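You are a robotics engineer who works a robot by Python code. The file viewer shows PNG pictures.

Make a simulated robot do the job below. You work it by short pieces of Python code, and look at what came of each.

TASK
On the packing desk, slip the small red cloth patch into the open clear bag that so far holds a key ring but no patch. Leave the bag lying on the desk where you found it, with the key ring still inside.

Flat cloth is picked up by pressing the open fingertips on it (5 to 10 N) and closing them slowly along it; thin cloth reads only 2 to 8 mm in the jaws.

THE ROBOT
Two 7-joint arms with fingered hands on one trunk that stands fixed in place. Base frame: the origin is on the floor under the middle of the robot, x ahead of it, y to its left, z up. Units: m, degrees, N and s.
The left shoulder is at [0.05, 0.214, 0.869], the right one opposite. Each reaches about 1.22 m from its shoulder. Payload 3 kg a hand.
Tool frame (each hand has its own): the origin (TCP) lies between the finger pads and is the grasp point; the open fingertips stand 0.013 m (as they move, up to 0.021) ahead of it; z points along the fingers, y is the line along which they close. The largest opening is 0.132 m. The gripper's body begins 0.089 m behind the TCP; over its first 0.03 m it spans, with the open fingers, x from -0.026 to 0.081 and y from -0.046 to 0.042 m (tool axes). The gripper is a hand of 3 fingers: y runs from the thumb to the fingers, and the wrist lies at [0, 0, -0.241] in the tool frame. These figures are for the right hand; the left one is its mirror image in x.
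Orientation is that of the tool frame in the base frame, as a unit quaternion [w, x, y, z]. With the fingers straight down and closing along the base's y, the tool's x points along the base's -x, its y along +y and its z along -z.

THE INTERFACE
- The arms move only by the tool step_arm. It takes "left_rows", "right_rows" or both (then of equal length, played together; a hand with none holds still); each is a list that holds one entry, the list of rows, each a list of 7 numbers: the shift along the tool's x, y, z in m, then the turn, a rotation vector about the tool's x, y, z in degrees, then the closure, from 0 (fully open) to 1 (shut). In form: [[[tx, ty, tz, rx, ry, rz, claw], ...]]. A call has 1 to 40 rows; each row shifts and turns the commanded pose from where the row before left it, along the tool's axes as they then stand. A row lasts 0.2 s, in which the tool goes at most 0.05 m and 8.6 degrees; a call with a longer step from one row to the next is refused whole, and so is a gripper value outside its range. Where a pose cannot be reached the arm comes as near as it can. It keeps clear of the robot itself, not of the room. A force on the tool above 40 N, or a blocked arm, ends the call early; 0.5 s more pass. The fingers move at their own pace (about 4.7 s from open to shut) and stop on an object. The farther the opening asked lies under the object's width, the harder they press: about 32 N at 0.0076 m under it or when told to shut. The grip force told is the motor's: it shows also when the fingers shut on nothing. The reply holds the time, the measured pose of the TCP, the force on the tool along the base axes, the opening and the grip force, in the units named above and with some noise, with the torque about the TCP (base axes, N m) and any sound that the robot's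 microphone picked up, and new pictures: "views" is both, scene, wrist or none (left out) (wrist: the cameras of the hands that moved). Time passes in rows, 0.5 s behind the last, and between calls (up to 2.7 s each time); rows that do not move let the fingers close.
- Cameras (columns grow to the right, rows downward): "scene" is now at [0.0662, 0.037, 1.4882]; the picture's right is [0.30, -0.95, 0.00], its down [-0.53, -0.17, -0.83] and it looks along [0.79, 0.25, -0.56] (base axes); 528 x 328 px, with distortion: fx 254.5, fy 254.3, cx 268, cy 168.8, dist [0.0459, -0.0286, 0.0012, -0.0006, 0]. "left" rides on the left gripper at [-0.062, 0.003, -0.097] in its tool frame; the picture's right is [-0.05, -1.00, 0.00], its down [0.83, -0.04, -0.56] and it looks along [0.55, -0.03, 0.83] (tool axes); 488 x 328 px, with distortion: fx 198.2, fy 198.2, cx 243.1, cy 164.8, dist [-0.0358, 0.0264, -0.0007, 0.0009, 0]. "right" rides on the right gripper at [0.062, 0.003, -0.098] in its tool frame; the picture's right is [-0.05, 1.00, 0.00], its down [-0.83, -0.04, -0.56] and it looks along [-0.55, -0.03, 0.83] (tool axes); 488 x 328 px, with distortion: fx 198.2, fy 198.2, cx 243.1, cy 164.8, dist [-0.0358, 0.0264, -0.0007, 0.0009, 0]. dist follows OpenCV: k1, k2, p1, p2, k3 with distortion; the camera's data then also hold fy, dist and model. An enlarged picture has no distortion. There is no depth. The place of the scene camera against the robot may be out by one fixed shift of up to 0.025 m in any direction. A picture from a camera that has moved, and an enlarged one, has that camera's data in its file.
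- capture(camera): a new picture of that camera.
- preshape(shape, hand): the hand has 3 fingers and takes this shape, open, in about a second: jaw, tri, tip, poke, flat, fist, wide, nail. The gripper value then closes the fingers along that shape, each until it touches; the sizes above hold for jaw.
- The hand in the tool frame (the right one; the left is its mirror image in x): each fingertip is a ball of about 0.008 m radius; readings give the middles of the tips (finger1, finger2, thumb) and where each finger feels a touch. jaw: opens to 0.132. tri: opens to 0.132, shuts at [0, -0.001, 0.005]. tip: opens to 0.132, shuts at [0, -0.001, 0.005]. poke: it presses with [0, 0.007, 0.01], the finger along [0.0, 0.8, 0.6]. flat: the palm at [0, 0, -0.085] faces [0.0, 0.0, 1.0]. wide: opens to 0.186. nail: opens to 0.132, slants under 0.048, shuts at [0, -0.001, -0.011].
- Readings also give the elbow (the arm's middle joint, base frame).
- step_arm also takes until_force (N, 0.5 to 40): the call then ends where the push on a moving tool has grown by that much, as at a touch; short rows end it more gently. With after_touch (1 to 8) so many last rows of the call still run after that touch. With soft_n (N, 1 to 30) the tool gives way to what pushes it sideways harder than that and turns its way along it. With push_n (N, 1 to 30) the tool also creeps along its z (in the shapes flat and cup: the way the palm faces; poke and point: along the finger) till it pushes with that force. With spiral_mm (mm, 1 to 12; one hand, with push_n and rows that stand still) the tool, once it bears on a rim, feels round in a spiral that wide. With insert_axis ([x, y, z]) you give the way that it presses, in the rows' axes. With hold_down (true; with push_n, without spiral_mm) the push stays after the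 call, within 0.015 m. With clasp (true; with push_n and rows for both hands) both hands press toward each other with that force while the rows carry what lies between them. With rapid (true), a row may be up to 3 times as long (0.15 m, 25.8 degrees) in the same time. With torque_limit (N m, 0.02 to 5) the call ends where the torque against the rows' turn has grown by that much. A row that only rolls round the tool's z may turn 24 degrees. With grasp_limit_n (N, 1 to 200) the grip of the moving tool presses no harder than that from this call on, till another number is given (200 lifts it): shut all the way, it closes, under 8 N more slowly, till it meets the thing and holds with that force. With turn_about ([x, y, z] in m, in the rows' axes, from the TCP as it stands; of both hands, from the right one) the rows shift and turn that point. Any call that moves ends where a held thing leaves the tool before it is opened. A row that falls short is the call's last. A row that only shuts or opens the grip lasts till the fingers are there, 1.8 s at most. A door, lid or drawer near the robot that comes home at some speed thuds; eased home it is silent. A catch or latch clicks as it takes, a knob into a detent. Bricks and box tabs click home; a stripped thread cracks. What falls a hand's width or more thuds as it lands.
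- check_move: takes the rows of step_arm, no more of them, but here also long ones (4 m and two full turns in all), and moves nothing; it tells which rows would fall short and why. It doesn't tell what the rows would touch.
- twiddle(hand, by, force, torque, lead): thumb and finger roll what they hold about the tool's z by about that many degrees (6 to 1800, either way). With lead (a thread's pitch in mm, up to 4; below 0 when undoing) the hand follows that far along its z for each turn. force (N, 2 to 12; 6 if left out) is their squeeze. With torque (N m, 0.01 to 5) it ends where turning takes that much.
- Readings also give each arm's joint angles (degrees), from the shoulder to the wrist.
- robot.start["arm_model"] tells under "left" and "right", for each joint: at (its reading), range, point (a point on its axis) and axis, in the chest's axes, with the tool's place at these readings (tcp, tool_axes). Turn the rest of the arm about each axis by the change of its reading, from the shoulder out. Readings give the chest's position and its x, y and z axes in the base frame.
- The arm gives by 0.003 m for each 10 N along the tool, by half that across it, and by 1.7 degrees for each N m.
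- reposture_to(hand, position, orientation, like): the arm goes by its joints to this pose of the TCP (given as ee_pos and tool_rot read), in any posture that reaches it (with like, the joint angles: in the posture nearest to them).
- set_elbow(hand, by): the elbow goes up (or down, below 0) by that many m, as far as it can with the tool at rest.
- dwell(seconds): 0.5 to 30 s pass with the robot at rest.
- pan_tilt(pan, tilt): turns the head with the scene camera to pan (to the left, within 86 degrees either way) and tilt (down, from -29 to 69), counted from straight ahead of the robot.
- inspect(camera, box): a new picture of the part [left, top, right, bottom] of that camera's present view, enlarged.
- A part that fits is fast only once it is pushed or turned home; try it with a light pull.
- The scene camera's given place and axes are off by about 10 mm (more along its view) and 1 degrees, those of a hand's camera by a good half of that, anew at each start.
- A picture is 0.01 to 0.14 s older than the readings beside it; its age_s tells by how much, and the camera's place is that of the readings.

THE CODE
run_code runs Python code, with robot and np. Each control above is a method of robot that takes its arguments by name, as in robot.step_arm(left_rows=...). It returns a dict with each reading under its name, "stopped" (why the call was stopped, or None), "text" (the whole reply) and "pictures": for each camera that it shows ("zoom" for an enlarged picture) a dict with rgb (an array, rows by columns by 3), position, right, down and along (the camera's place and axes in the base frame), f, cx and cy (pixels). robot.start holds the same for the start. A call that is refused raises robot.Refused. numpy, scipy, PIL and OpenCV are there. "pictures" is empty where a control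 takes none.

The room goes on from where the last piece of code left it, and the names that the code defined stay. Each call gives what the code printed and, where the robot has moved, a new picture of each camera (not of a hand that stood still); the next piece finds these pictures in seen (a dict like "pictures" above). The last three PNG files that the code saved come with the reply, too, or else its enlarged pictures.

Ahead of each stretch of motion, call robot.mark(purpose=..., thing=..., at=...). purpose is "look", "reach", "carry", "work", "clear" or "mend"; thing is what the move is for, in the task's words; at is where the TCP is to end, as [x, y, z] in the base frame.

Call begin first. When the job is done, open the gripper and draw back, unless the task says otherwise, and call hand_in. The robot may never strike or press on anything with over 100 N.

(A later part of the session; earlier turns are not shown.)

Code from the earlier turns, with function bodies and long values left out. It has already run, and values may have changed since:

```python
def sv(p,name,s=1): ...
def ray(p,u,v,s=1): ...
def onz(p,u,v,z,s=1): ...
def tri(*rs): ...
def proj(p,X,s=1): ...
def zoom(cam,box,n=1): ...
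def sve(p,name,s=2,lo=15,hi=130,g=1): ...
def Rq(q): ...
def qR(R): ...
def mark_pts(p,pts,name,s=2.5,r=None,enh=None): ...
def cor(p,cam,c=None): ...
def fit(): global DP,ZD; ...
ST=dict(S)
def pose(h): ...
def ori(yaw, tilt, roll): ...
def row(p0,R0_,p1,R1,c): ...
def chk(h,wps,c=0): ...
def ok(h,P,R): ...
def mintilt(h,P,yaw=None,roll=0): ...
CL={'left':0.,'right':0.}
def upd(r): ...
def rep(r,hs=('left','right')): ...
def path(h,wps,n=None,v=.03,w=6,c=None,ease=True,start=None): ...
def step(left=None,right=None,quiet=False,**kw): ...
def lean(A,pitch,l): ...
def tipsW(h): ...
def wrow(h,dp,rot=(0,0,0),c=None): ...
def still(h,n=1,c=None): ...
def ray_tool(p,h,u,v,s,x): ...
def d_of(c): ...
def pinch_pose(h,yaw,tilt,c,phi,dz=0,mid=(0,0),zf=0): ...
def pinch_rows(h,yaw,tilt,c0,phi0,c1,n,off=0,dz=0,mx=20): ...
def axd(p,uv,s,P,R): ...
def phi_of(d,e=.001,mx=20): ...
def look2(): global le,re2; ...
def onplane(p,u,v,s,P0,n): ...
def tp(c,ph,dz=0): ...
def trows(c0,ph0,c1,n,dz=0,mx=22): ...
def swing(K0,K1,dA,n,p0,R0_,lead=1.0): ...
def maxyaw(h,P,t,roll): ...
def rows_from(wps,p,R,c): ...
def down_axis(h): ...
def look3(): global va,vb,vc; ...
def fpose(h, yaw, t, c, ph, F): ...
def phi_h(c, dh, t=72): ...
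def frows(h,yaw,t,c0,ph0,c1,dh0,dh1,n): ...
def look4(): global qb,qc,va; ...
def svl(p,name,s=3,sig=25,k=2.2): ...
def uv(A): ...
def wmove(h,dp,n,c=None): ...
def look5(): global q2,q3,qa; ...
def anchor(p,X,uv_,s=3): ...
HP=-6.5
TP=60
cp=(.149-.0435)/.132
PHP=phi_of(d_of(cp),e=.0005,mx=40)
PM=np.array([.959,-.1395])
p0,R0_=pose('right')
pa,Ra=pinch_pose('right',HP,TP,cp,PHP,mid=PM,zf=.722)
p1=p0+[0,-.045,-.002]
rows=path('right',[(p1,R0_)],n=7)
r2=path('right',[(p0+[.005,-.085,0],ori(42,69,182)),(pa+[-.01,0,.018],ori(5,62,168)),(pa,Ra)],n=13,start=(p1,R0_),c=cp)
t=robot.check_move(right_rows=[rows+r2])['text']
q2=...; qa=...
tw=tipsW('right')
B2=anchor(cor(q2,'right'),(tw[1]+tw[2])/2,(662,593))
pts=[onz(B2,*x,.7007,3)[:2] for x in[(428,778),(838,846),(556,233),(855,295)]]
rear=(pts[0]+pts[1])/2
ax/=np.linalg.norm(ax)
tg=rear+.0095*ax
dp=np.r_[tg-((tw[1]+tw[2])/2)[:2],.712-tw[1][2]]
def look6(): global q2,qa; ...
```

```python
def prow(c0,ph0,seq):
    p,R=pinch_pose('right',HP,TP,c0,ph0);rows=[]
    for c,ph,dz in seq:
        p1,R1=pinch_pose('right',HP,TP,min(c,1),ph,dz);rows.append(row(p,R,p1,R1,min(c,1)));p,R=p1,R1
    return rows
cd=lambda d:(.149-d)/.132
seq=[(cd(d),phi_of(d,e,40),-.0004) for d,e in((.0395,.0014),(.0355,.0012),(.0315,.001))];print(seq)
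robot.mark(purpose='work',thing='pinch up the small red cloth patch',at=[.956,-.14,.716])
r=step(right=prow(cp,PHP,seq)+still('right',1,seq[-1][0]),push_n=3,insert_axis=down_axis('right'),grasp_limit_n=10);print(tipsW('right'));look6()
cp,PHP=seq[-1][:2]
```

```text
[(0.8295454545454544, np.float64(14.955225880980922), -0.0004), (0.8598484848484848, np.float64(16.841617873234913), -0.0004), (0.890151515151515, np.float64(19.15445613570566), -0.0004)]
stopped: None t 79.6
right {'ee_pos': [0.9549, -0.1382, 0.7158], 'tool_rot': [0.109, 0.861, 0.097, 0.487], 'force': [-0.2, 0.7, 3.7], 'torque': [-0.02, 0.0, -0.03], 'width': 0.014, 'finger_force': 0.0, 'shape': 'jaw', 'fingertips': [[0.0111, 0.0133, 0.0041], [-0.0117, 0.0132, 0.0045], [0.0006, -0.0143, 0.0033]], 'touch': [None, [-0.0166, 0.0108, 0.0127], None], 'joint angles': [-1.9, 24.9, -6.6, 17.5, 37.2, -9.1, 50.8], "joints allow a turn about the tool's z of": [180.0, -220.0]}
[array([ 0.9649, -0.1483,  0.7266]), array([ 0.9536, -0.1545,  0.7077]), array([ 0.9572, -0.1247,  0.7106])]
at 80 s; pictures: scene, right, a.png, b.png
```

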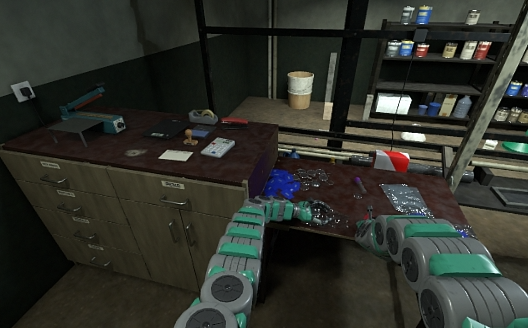

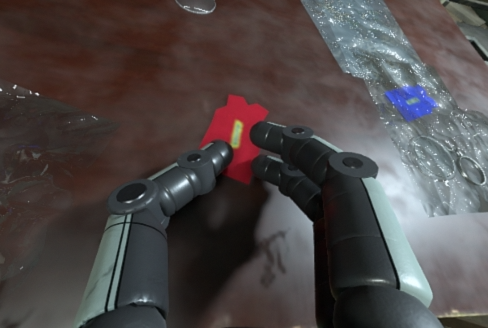

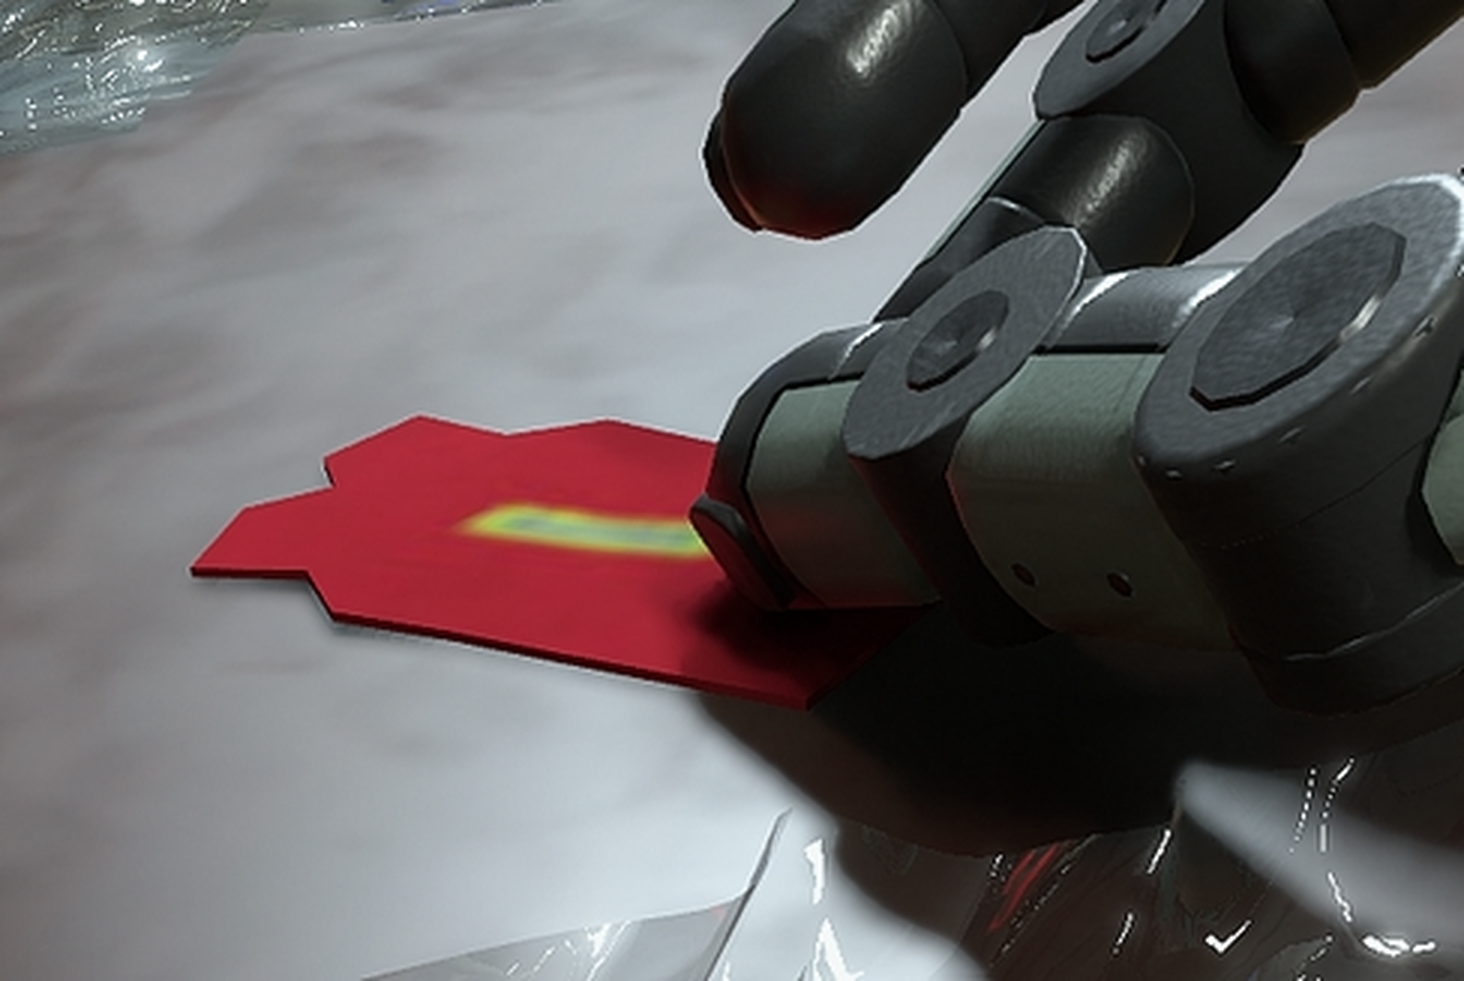

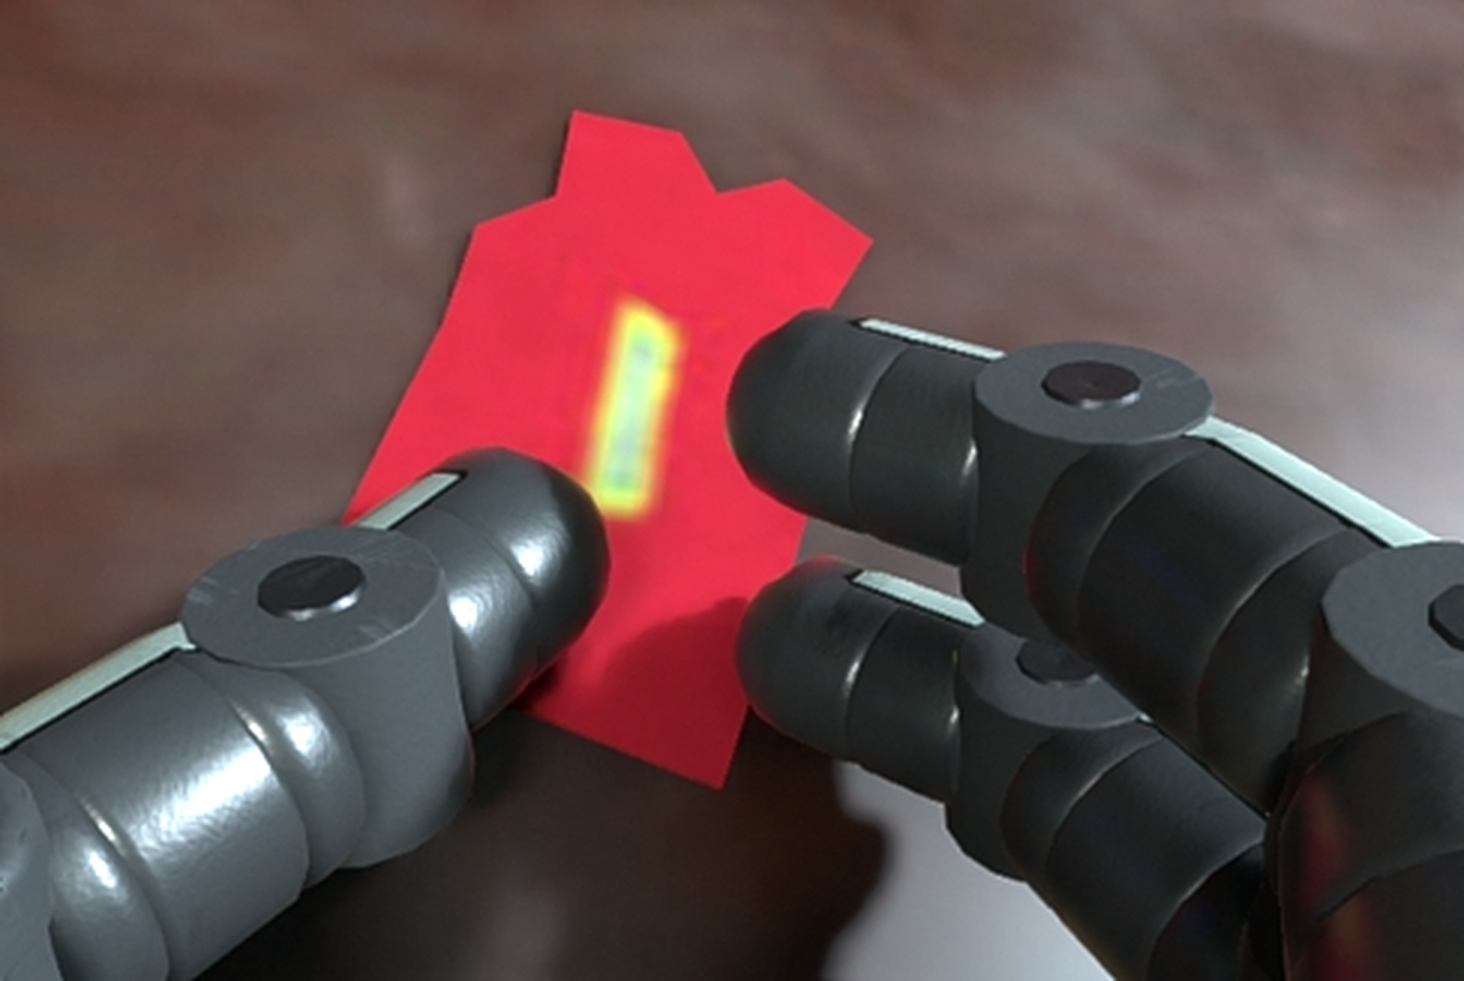

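```python
tw=tipsW('right');B2=anchor(cor(q2,'right'),(tw[1]+tw[2])/2,(665,597))
pts=[onz(B2,*x,.7007,3)[:2] for x in[(720,788),(574,111),(873,240)]]
pl_=onz(cor(qa,'left'),808,700,.7007,3);print(pts,pl_)
ax=np.array([np.cos(np.radians(-14)),np.sin(np.radians(-14))]);d_=pts[1]-pts[2];az=np.degrees(np.arctan2(d_[1],d_[0]))-90;print(az)
u,v=uv(az);rear=pts[0]+.0198*v
HP=az;TP=69;cp=cd(.0405);PHP=phi_h(cp,.0021,TP)
PM=rear+.010*u-.0008*v
pa,Ra=pinch_pose('right',HP,TP,cp,PHP,mid=PM,zf=.714);pb,_=pinch_pose('right',HP,TP,cp,PHP,mid=PM,zf=.7095)
p0,R0_=pose('right');pu=p0+[0,0,.006]
rows=path('right',[(pu,R0_)],n=1,start=(p0-[0,0,.001],R0_))
r2=path('right',[(pa,Ra)],n=4,start=(pu,R0_))+path('right',[(pb,Ra)],n=2,start=(pa,Ra))
for x in r2:x[6]=cp
robot.mark(purpose='mend',thing='seat the finger pads on the small red cloth patch',at=[float(x) for x in pb])
r=step(right=rows+r2,quiet=True)
r=step(right=still('right',5),push_n=5,insert_axis=down_axis('right'));print(tipsW('right'),PM,PHP);look6()
```

```text
[array([ 0.9419, -0.1472]), array([ 1.0152, -0.1295]), array([ 1.0061, -0.1629])] [ 0.9558 -0.1091  0.7007]
-15.202491399438884
stopped: None t 83.1
right {'ee_pos': [0.9551, -0.1302, 0.7147], 'tool_rot': [0.143, 0.823, -0.008, 0.549], 'force': [-1.3, 0.3, 5.7], 'mean force': [-0.59, 0.04, 4.24], 'torque': [-0.02, 0.0, 0.01], 'width': 0.022, 'finger_force': 0.0, 'shape': 'jaw', 'fingertips': [[0.0118, 0.0201, 0.0056], [-0.0122, 0.0195, 0.0062], [-0.0001, -0.0201, 0.0039]], 'touch': [None, [-0.0164, 0.0194, 0.0149], None], 'joint angles': [-9.5, 26.5, -4.4, 17.1, 47.3, -14.5, 52.6], "joints allow a turn about the tool's z of": [170.0, -220.0]}
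[array([ 0.9614, -0.1491,  0.728 ]), array([ 0.9525, -0.1522,  0.7059]), array([ 0.962 , -0.1119,  0.7087])] [ 0.9565 -0.1314] 13.888188325767922
at 83 s; pictures: scene, right, a.png, b.png
```

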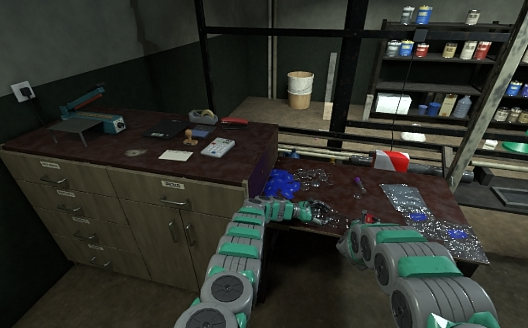

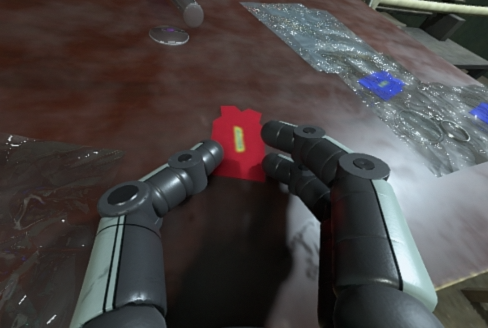

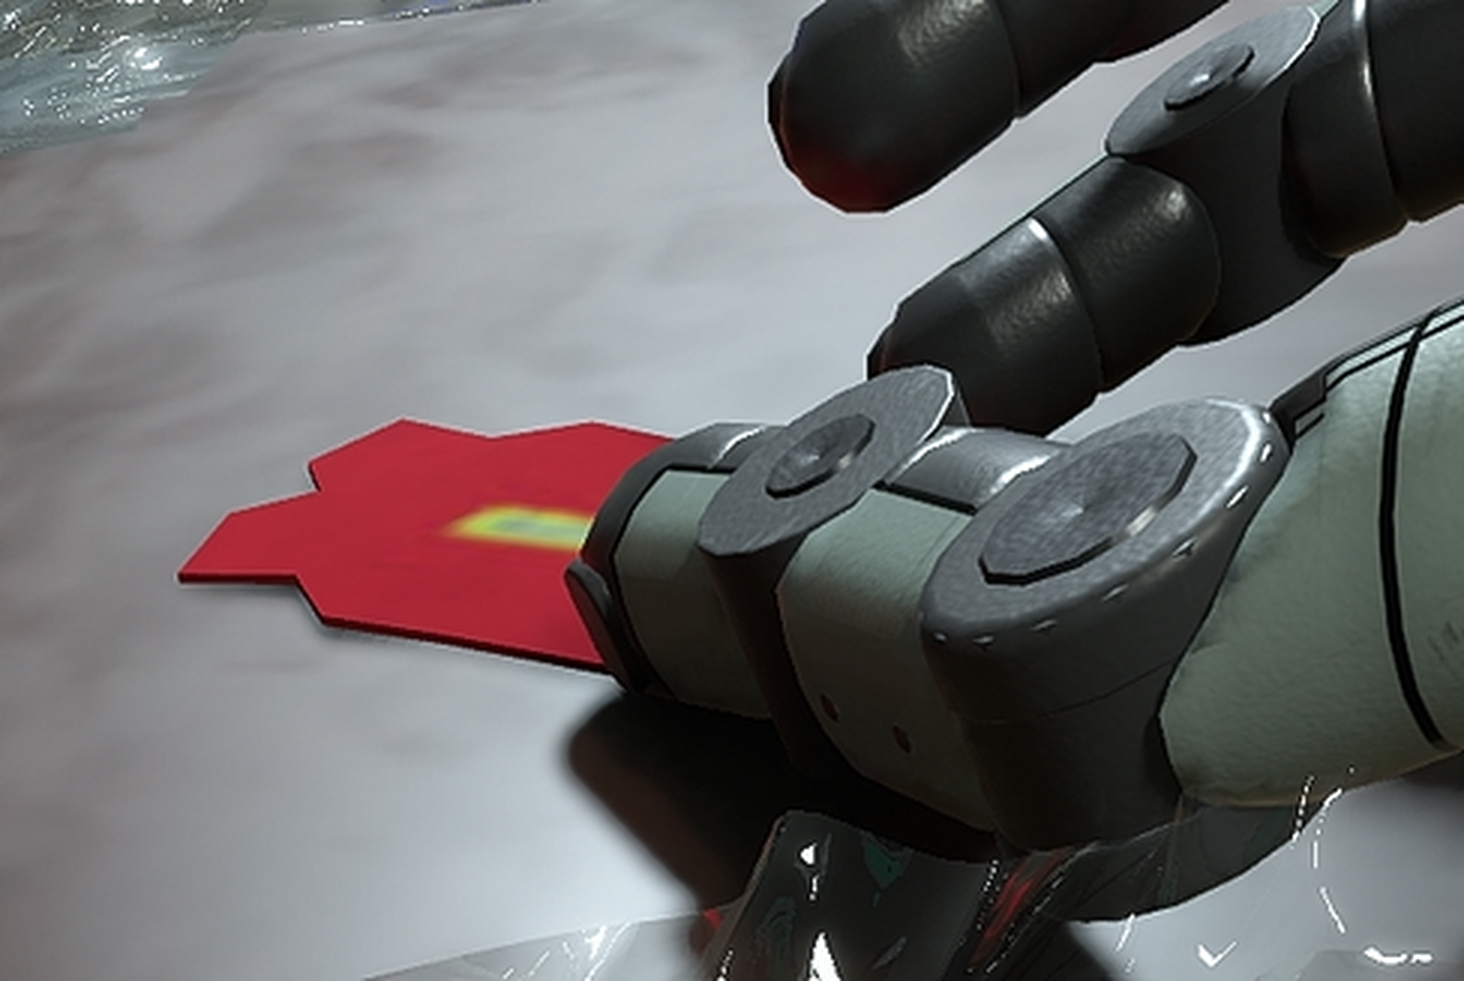

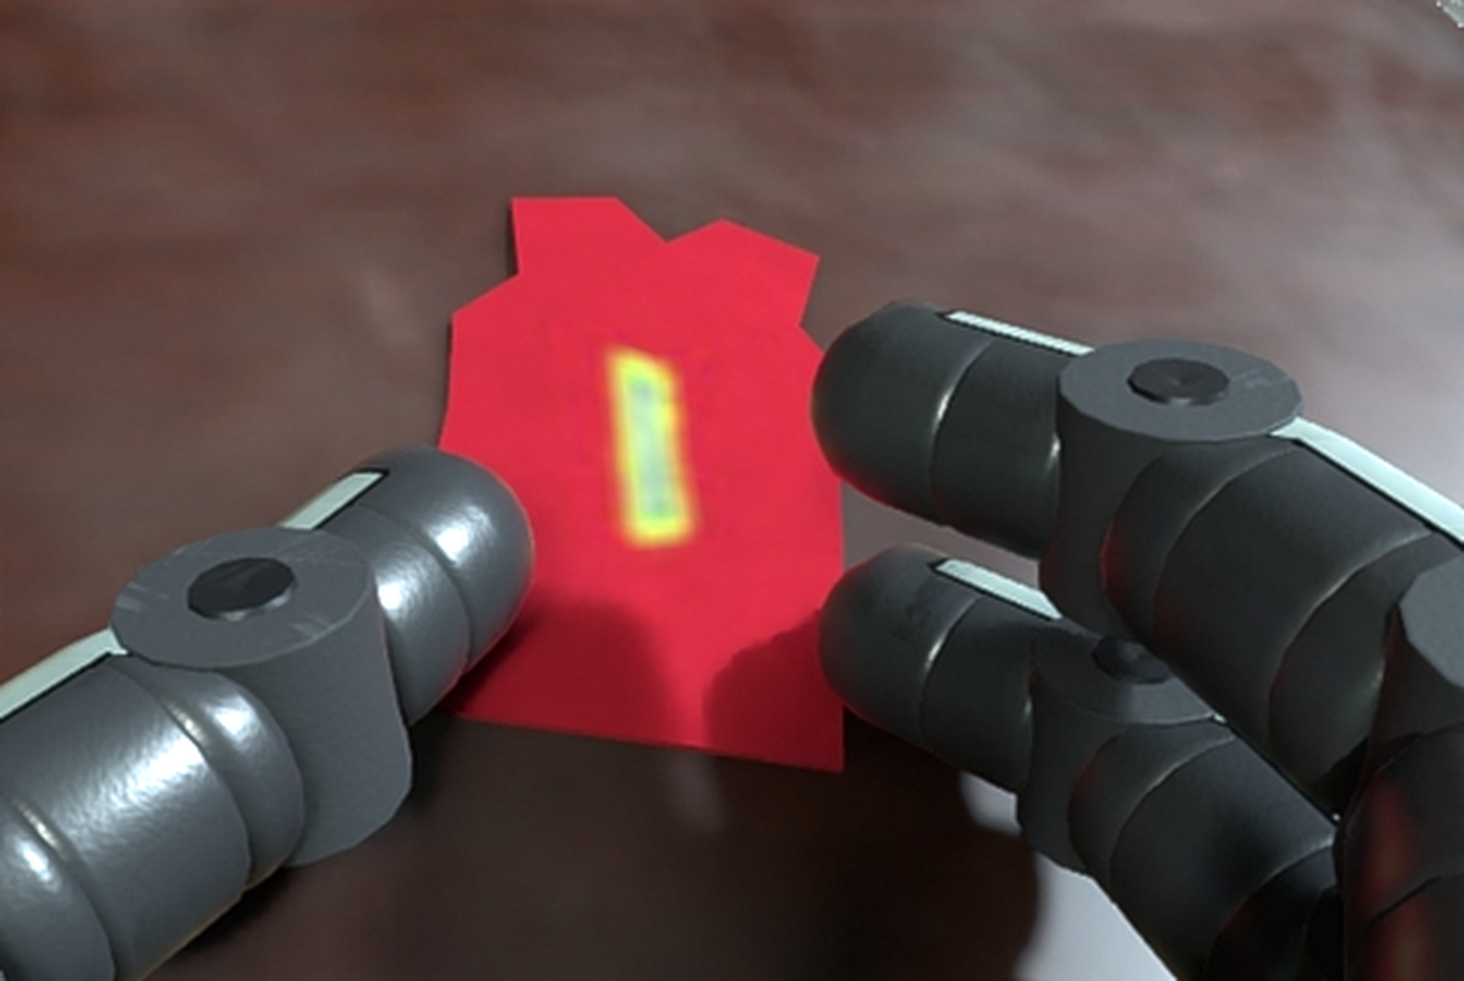

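```python
seq=[(cd(d),phi_h(cd(d),dh,TP),0) for d,dh in((.037,.0015),(.0335,.0012),(.030,.0010))];print(seq)
robot.mark(purpose='work',thing='pinch up the small red cloth patch',at=[.955,-.13,.714])
r=step(right=prow(cp,PHP,seq)+still('right',1,seq[-1][0]),push_n=5,insert_axis=down_axis('right'));print(tipsW('right'));look6()
cp,PHP=seq[-1][:2]
```

```text
[(0.8484848484848484, np.float64(16.075437253063093), 0), (0.8749999999999999, np.float64(18.155567476832204), 0), (0.9015151515151514, np.float64(20.47169723058477), 0)]
stopped: stopped in row 4 (right hand): the held thing left the tool; the commanded pose is now the measured one t 84.6
right {'ee_pos': [0.9563, -0.1327, 0.7167], 'tool_rot': [0.175, 0.822, 0.039, 0.54], 'force': [0.8, -1.1, 3.6], 'torque': [-0.07, 0.0, -0.01], 'width': 0.0084, 'finger_force': 9.9, 'shape': 'jaw', 'fingertips': [[0.0119, 0.0067, 0.0018], [-0.0121, 0.009, 0.004], [-0.0004, -0.0045, -0.0002]], 'touch': [None, [-0.0165, 0.0063, 0.0122], None], 'joint angles': [-9.9, 26.5, -4.0, 17.1, 46.6, -14.5, 46.3], "joints allow a turn about the tool's z of": [170.0, -220.0]}
[array([ 0.962 , -0.1364,  0.7287]), array([ 0.9538, -0.1452,  0.7077]), array([ 0.9565, -0.1285,  0.7149])]
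at 85 s; pictures: scene, right, a.png, b.png
```

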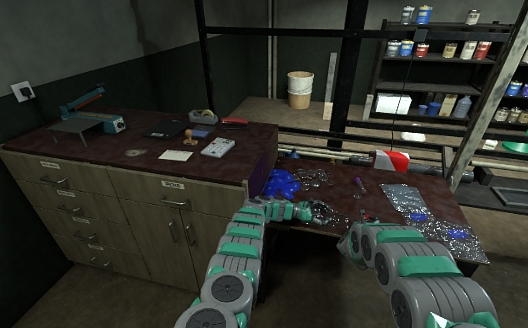

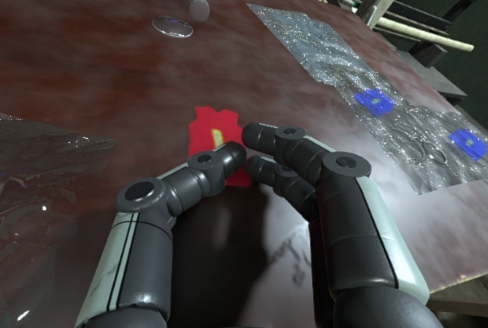

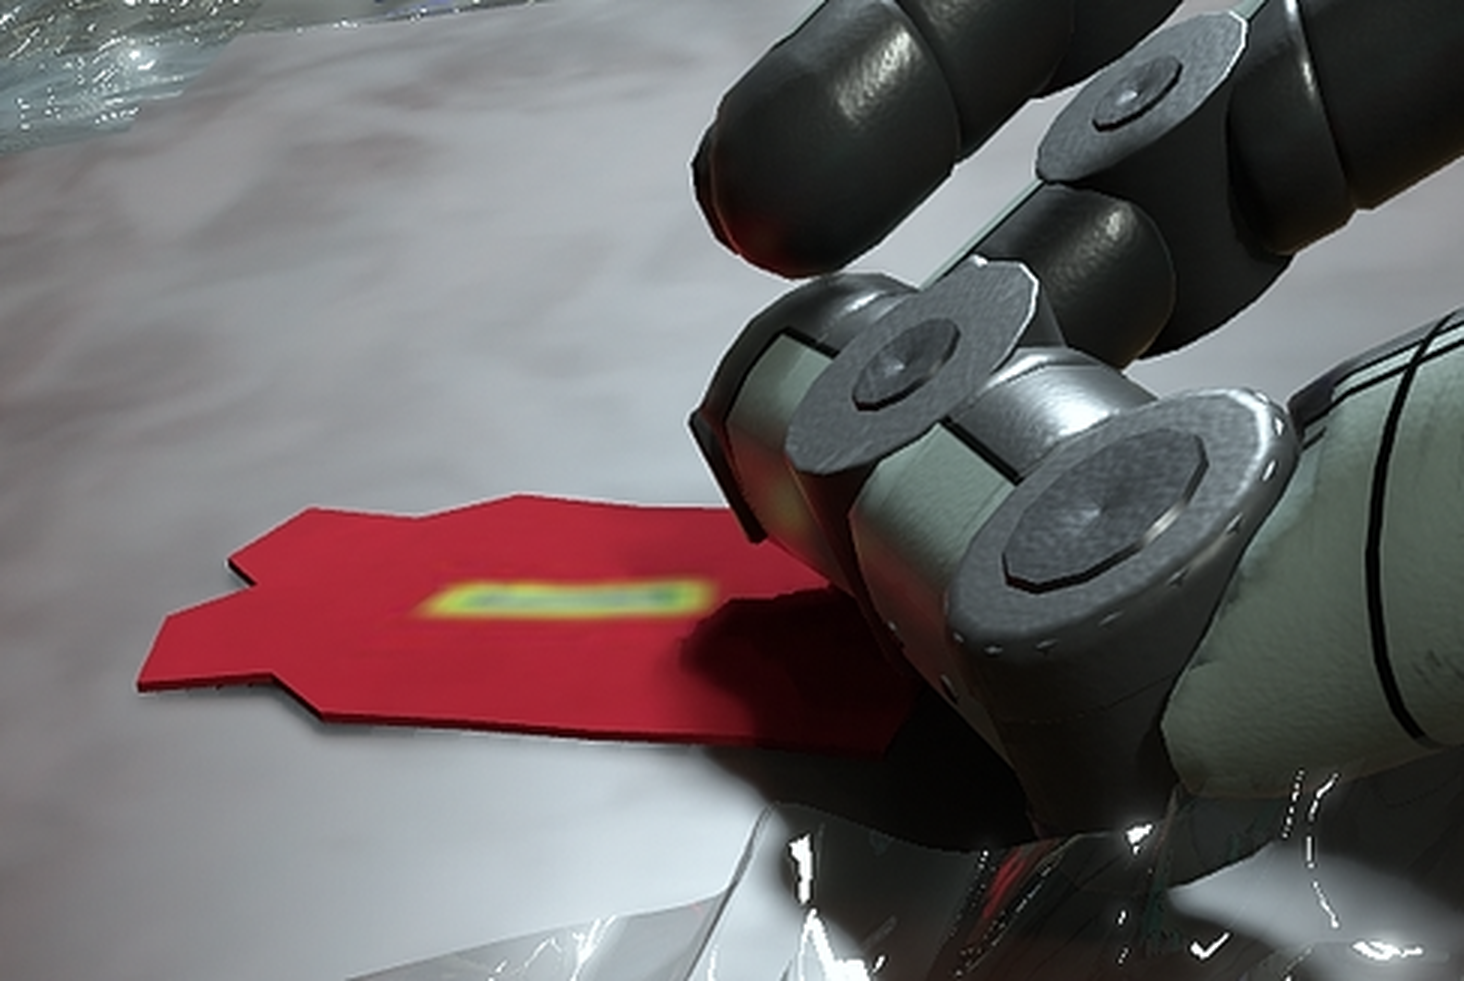

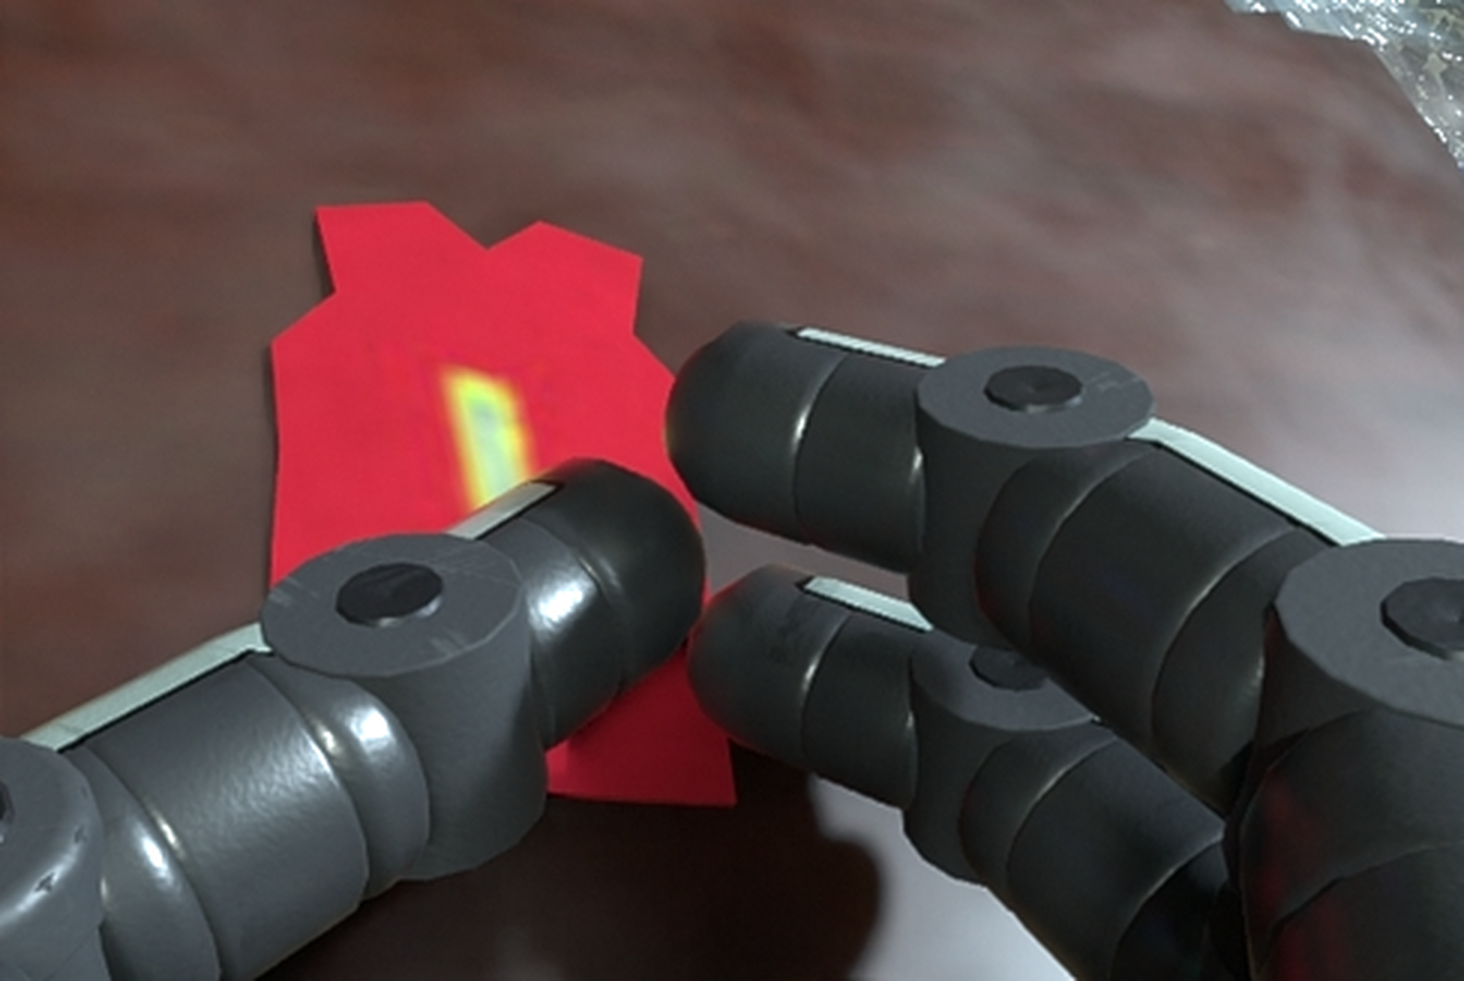

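```python
tw=tipsW('right');B2=anchor(cor(q2,'right'),(tw[1]+tw[2])/2,(690,608))
pts=[onz(B2,*x,.7007,3)[:2] for x in[(736,805),(316,208),(642,259)]];print(pts)
A_=cor(qa,'left');print([onz(A_,*x,.7007,3)[:2] for x in[(885,748),(137,686),(310,509)]])
d_=pts[1]-pts[2];az=np.degrees(np.arctan2(d_[1],d_[0]))-90;print(az)
u,v=uv(az);rear=pts[0]+.0198*v;print(rear)
```

```text
[array([ 0.9421, -0.1423]), array([ 1.0095, -0.1085]), array([ 1.0078, -0.1431])]
[array([ 0.9473, -0.1032]), array([ 1.0137, -0.1084]), array([ 1.0121, -0.1438])]
-2.6786910461929665
[ 0.943  -0.1225]
at 85 s; pictures: none, as the robot has not moved
```

```python
print(pose('right'), tipsW('right'), CL)
```

```text
(array([ 0.9563, -0.1327,  0.7167]), array([[ 0.4134, -0.125 ,  0.9019],
       [ 0.2533, -0.9357, -0.2457],
       [ 0.8746,  0.33  , -0.3552]])) [array([ 0.962 , -0.1364,  0.7287]), array([ 0.9538, -0.1452,  0.7077]), array([ 0.9565, -0.1285,  0.7149])] {'left': 0.7878787878787878, 'right': 0.9015151515151514}
at 85 s; pictures: none, as the robot has not moved
```

```python
look6()
q3=zoom('scene',[280,180,400,270],3);sve(q3,'c.png',2,0,200)
print(ST['right_fingertips'],ST['left_fingertips'])
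print(ST.keys())
```

```text
[[0.0119, 0.0067, 0.0018], [-0.0121, 0.009, 0.004], [-0.0004, -0.0045, -0.0002]] [[-0.0116, 0.0217, 0.0049], [0.012, 0.0228, 0.0049], [0.0003, -0.0227, 0.0036]]
dict_keys(['stopped', 'text', 'clock', 'left_ee_pos', 'left_tool_rot', 'left_force', 'left_torque', 'left_width', 'left_finger_force', 'left_shape', 'left_fingertips', 'left_joint angles', 'left_elbow', 'right_ee_pos', 'right_tool_rot', 'right_force', 'right_torque', 'right_width', 'right_finger_force', 'right_shape', 'right_fingertips', 'right_joint angles', 'right_elbow', 'chest position', 'chest axes', 'head pan, tilt', 'pictures', 'arm_model', "left joints allow a turn about the tool's z of", "right joints allow a turn about the tool's z of", 'left_touch', 'stopped in row 10 (left hand)', 'left_mean force', 'right_mean force', 'stopped in row 3 (left hand)', 'stopped in row 11 (left hand)', 'stopped in row 5 (left hand)', 'right_touch', 'stopped in row 10 (right hand)', 'stopped in row 4 (right hand)'])
at 85 s; pictures: a.png, b.png, c.png
```

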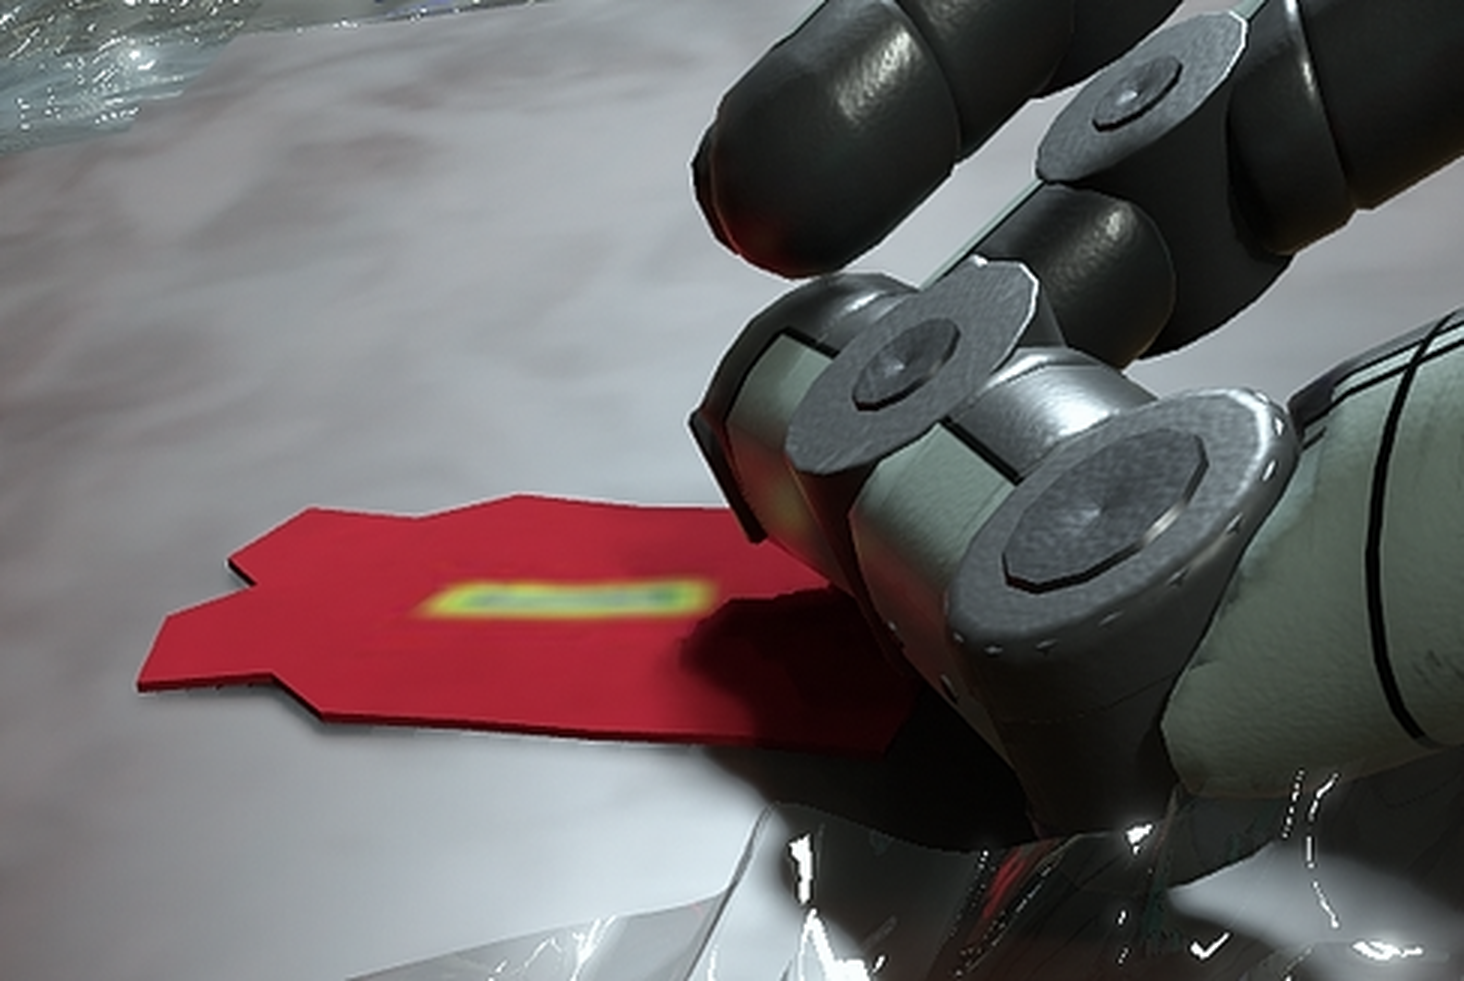

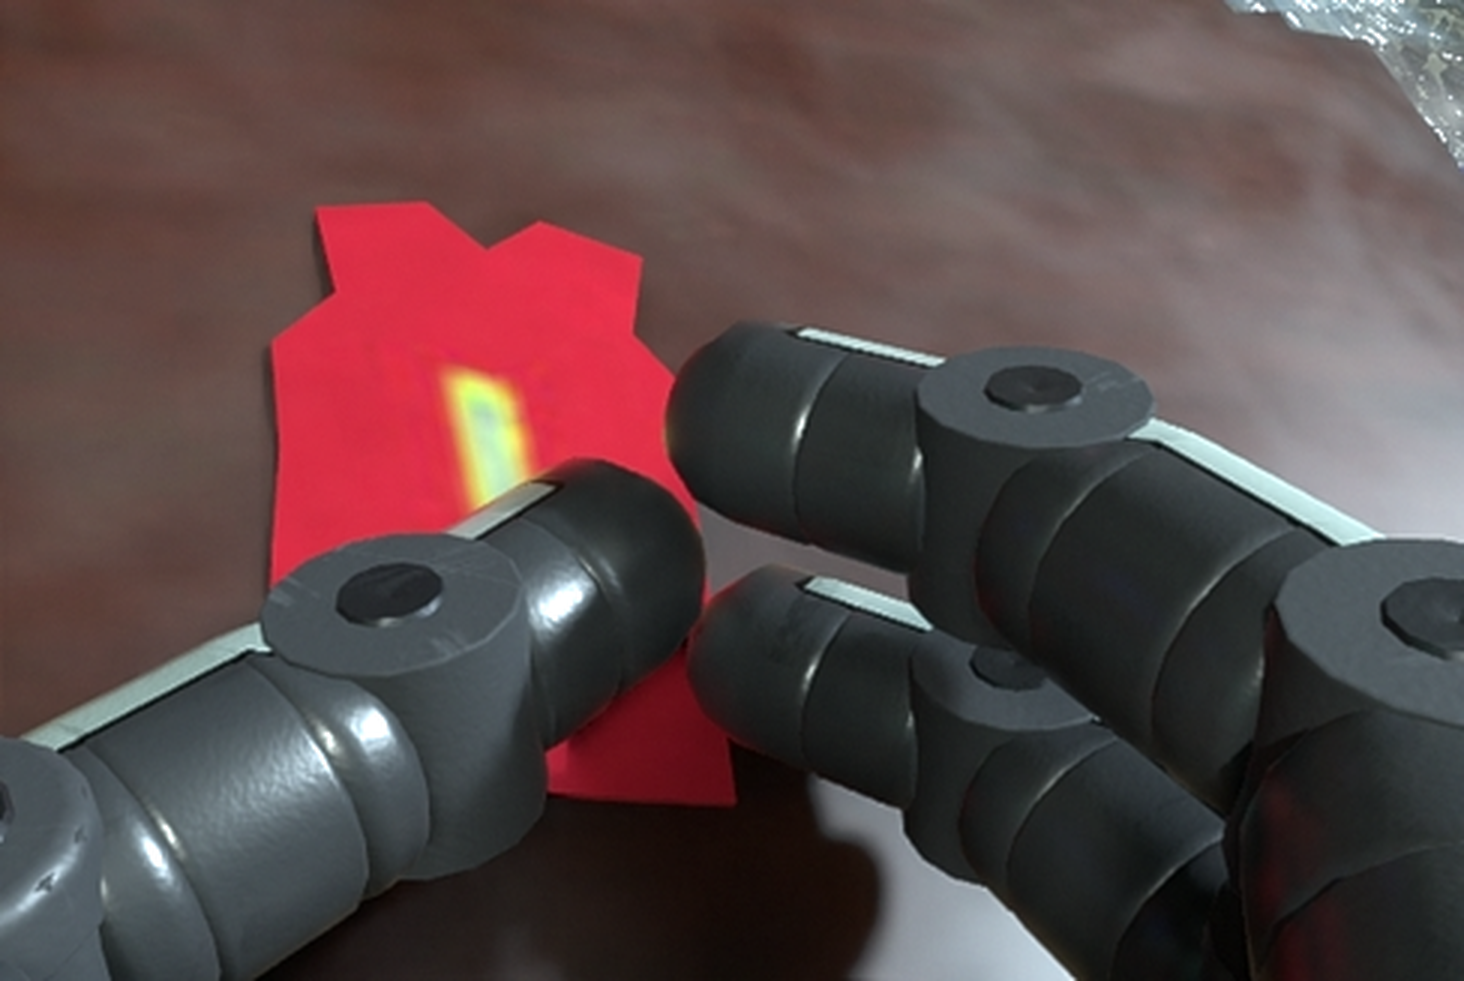

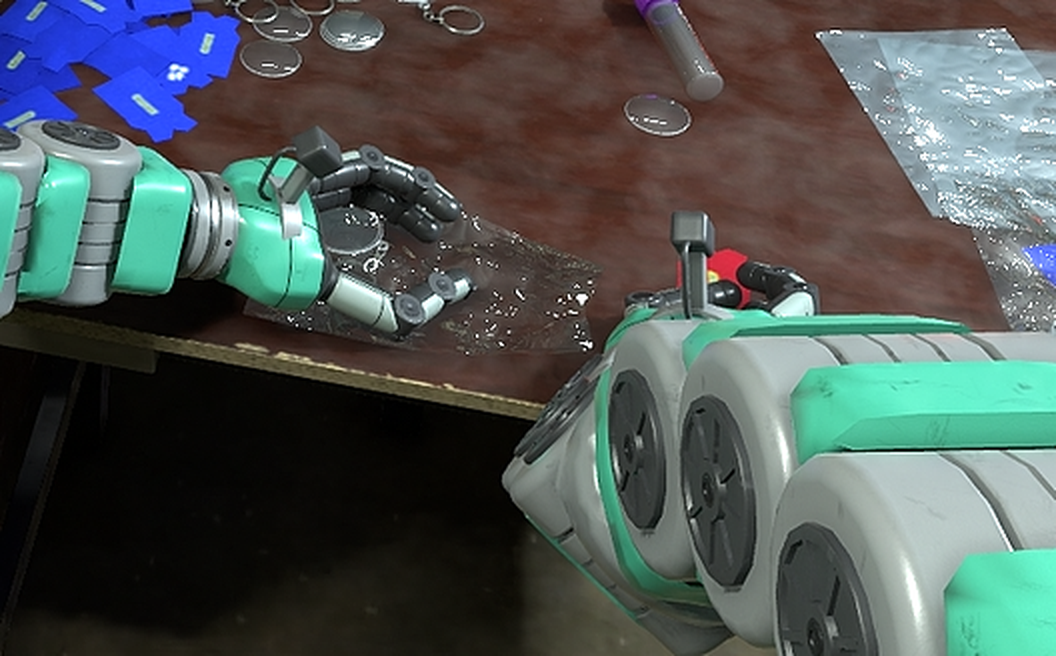

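```python
HP=1.;TP=70.
c0=cd(.048);ph0=phi_h(c0,.0014,TP);print(ph0)
mid=(0.954,-0.1236)
P,R=pinch_pose('right',HP,TP,c0,ph0,dz=.005,mid=mid,zf=.7072)
p,R0=pose('right')
robot.mark(purpose='mend',thing='red cloth patch',at=[float(x) for x in P-[0,0,.005]])
r1=[row(p,R0,p+[0,0,.006],R0,CL['right'])]
r2=path('right',[(P,R)],n=8,c=c0,start=(p+[0,0,.006],R0))
r=step(right=r1+r2+still('right',1,c0))
print(tipsW('right'))
look6()
```

```text
12.68054120950397
stopped: None t 86.9
right {'ee_pos': [0.9518, -0.1225, 0.7171], 'tool_rot': [0.058, 0.813, 0.097, 0.57], 'force': [0.8, 1.2, 0.4], 'torque': [0.0, 0.0, -0.01], 'width': 0.0303, 'finger_force': 0.2, 'shape': 'jaw', 'fingertips': [[0.0121, 0.0232, 0.0049], [-0.0119, 0.0235, 0.0052], [0.0003, -0.0246, 0.0041]], 'joint angles': [7.5, 25.6, -14.0, 18.6, 23.3, -14.1, 72.4], "joints allow a turn about the tool's z of": [140.0, -240.0]}
[array([ 0.9625, -0.1423,  0.7313]), array([ 0.9549, -0.148 ,  0.7092]), array([ 0.9535, -0.0984,  0.7109])]
at 87 s; pictures: scene, right, a.png, b.png
```

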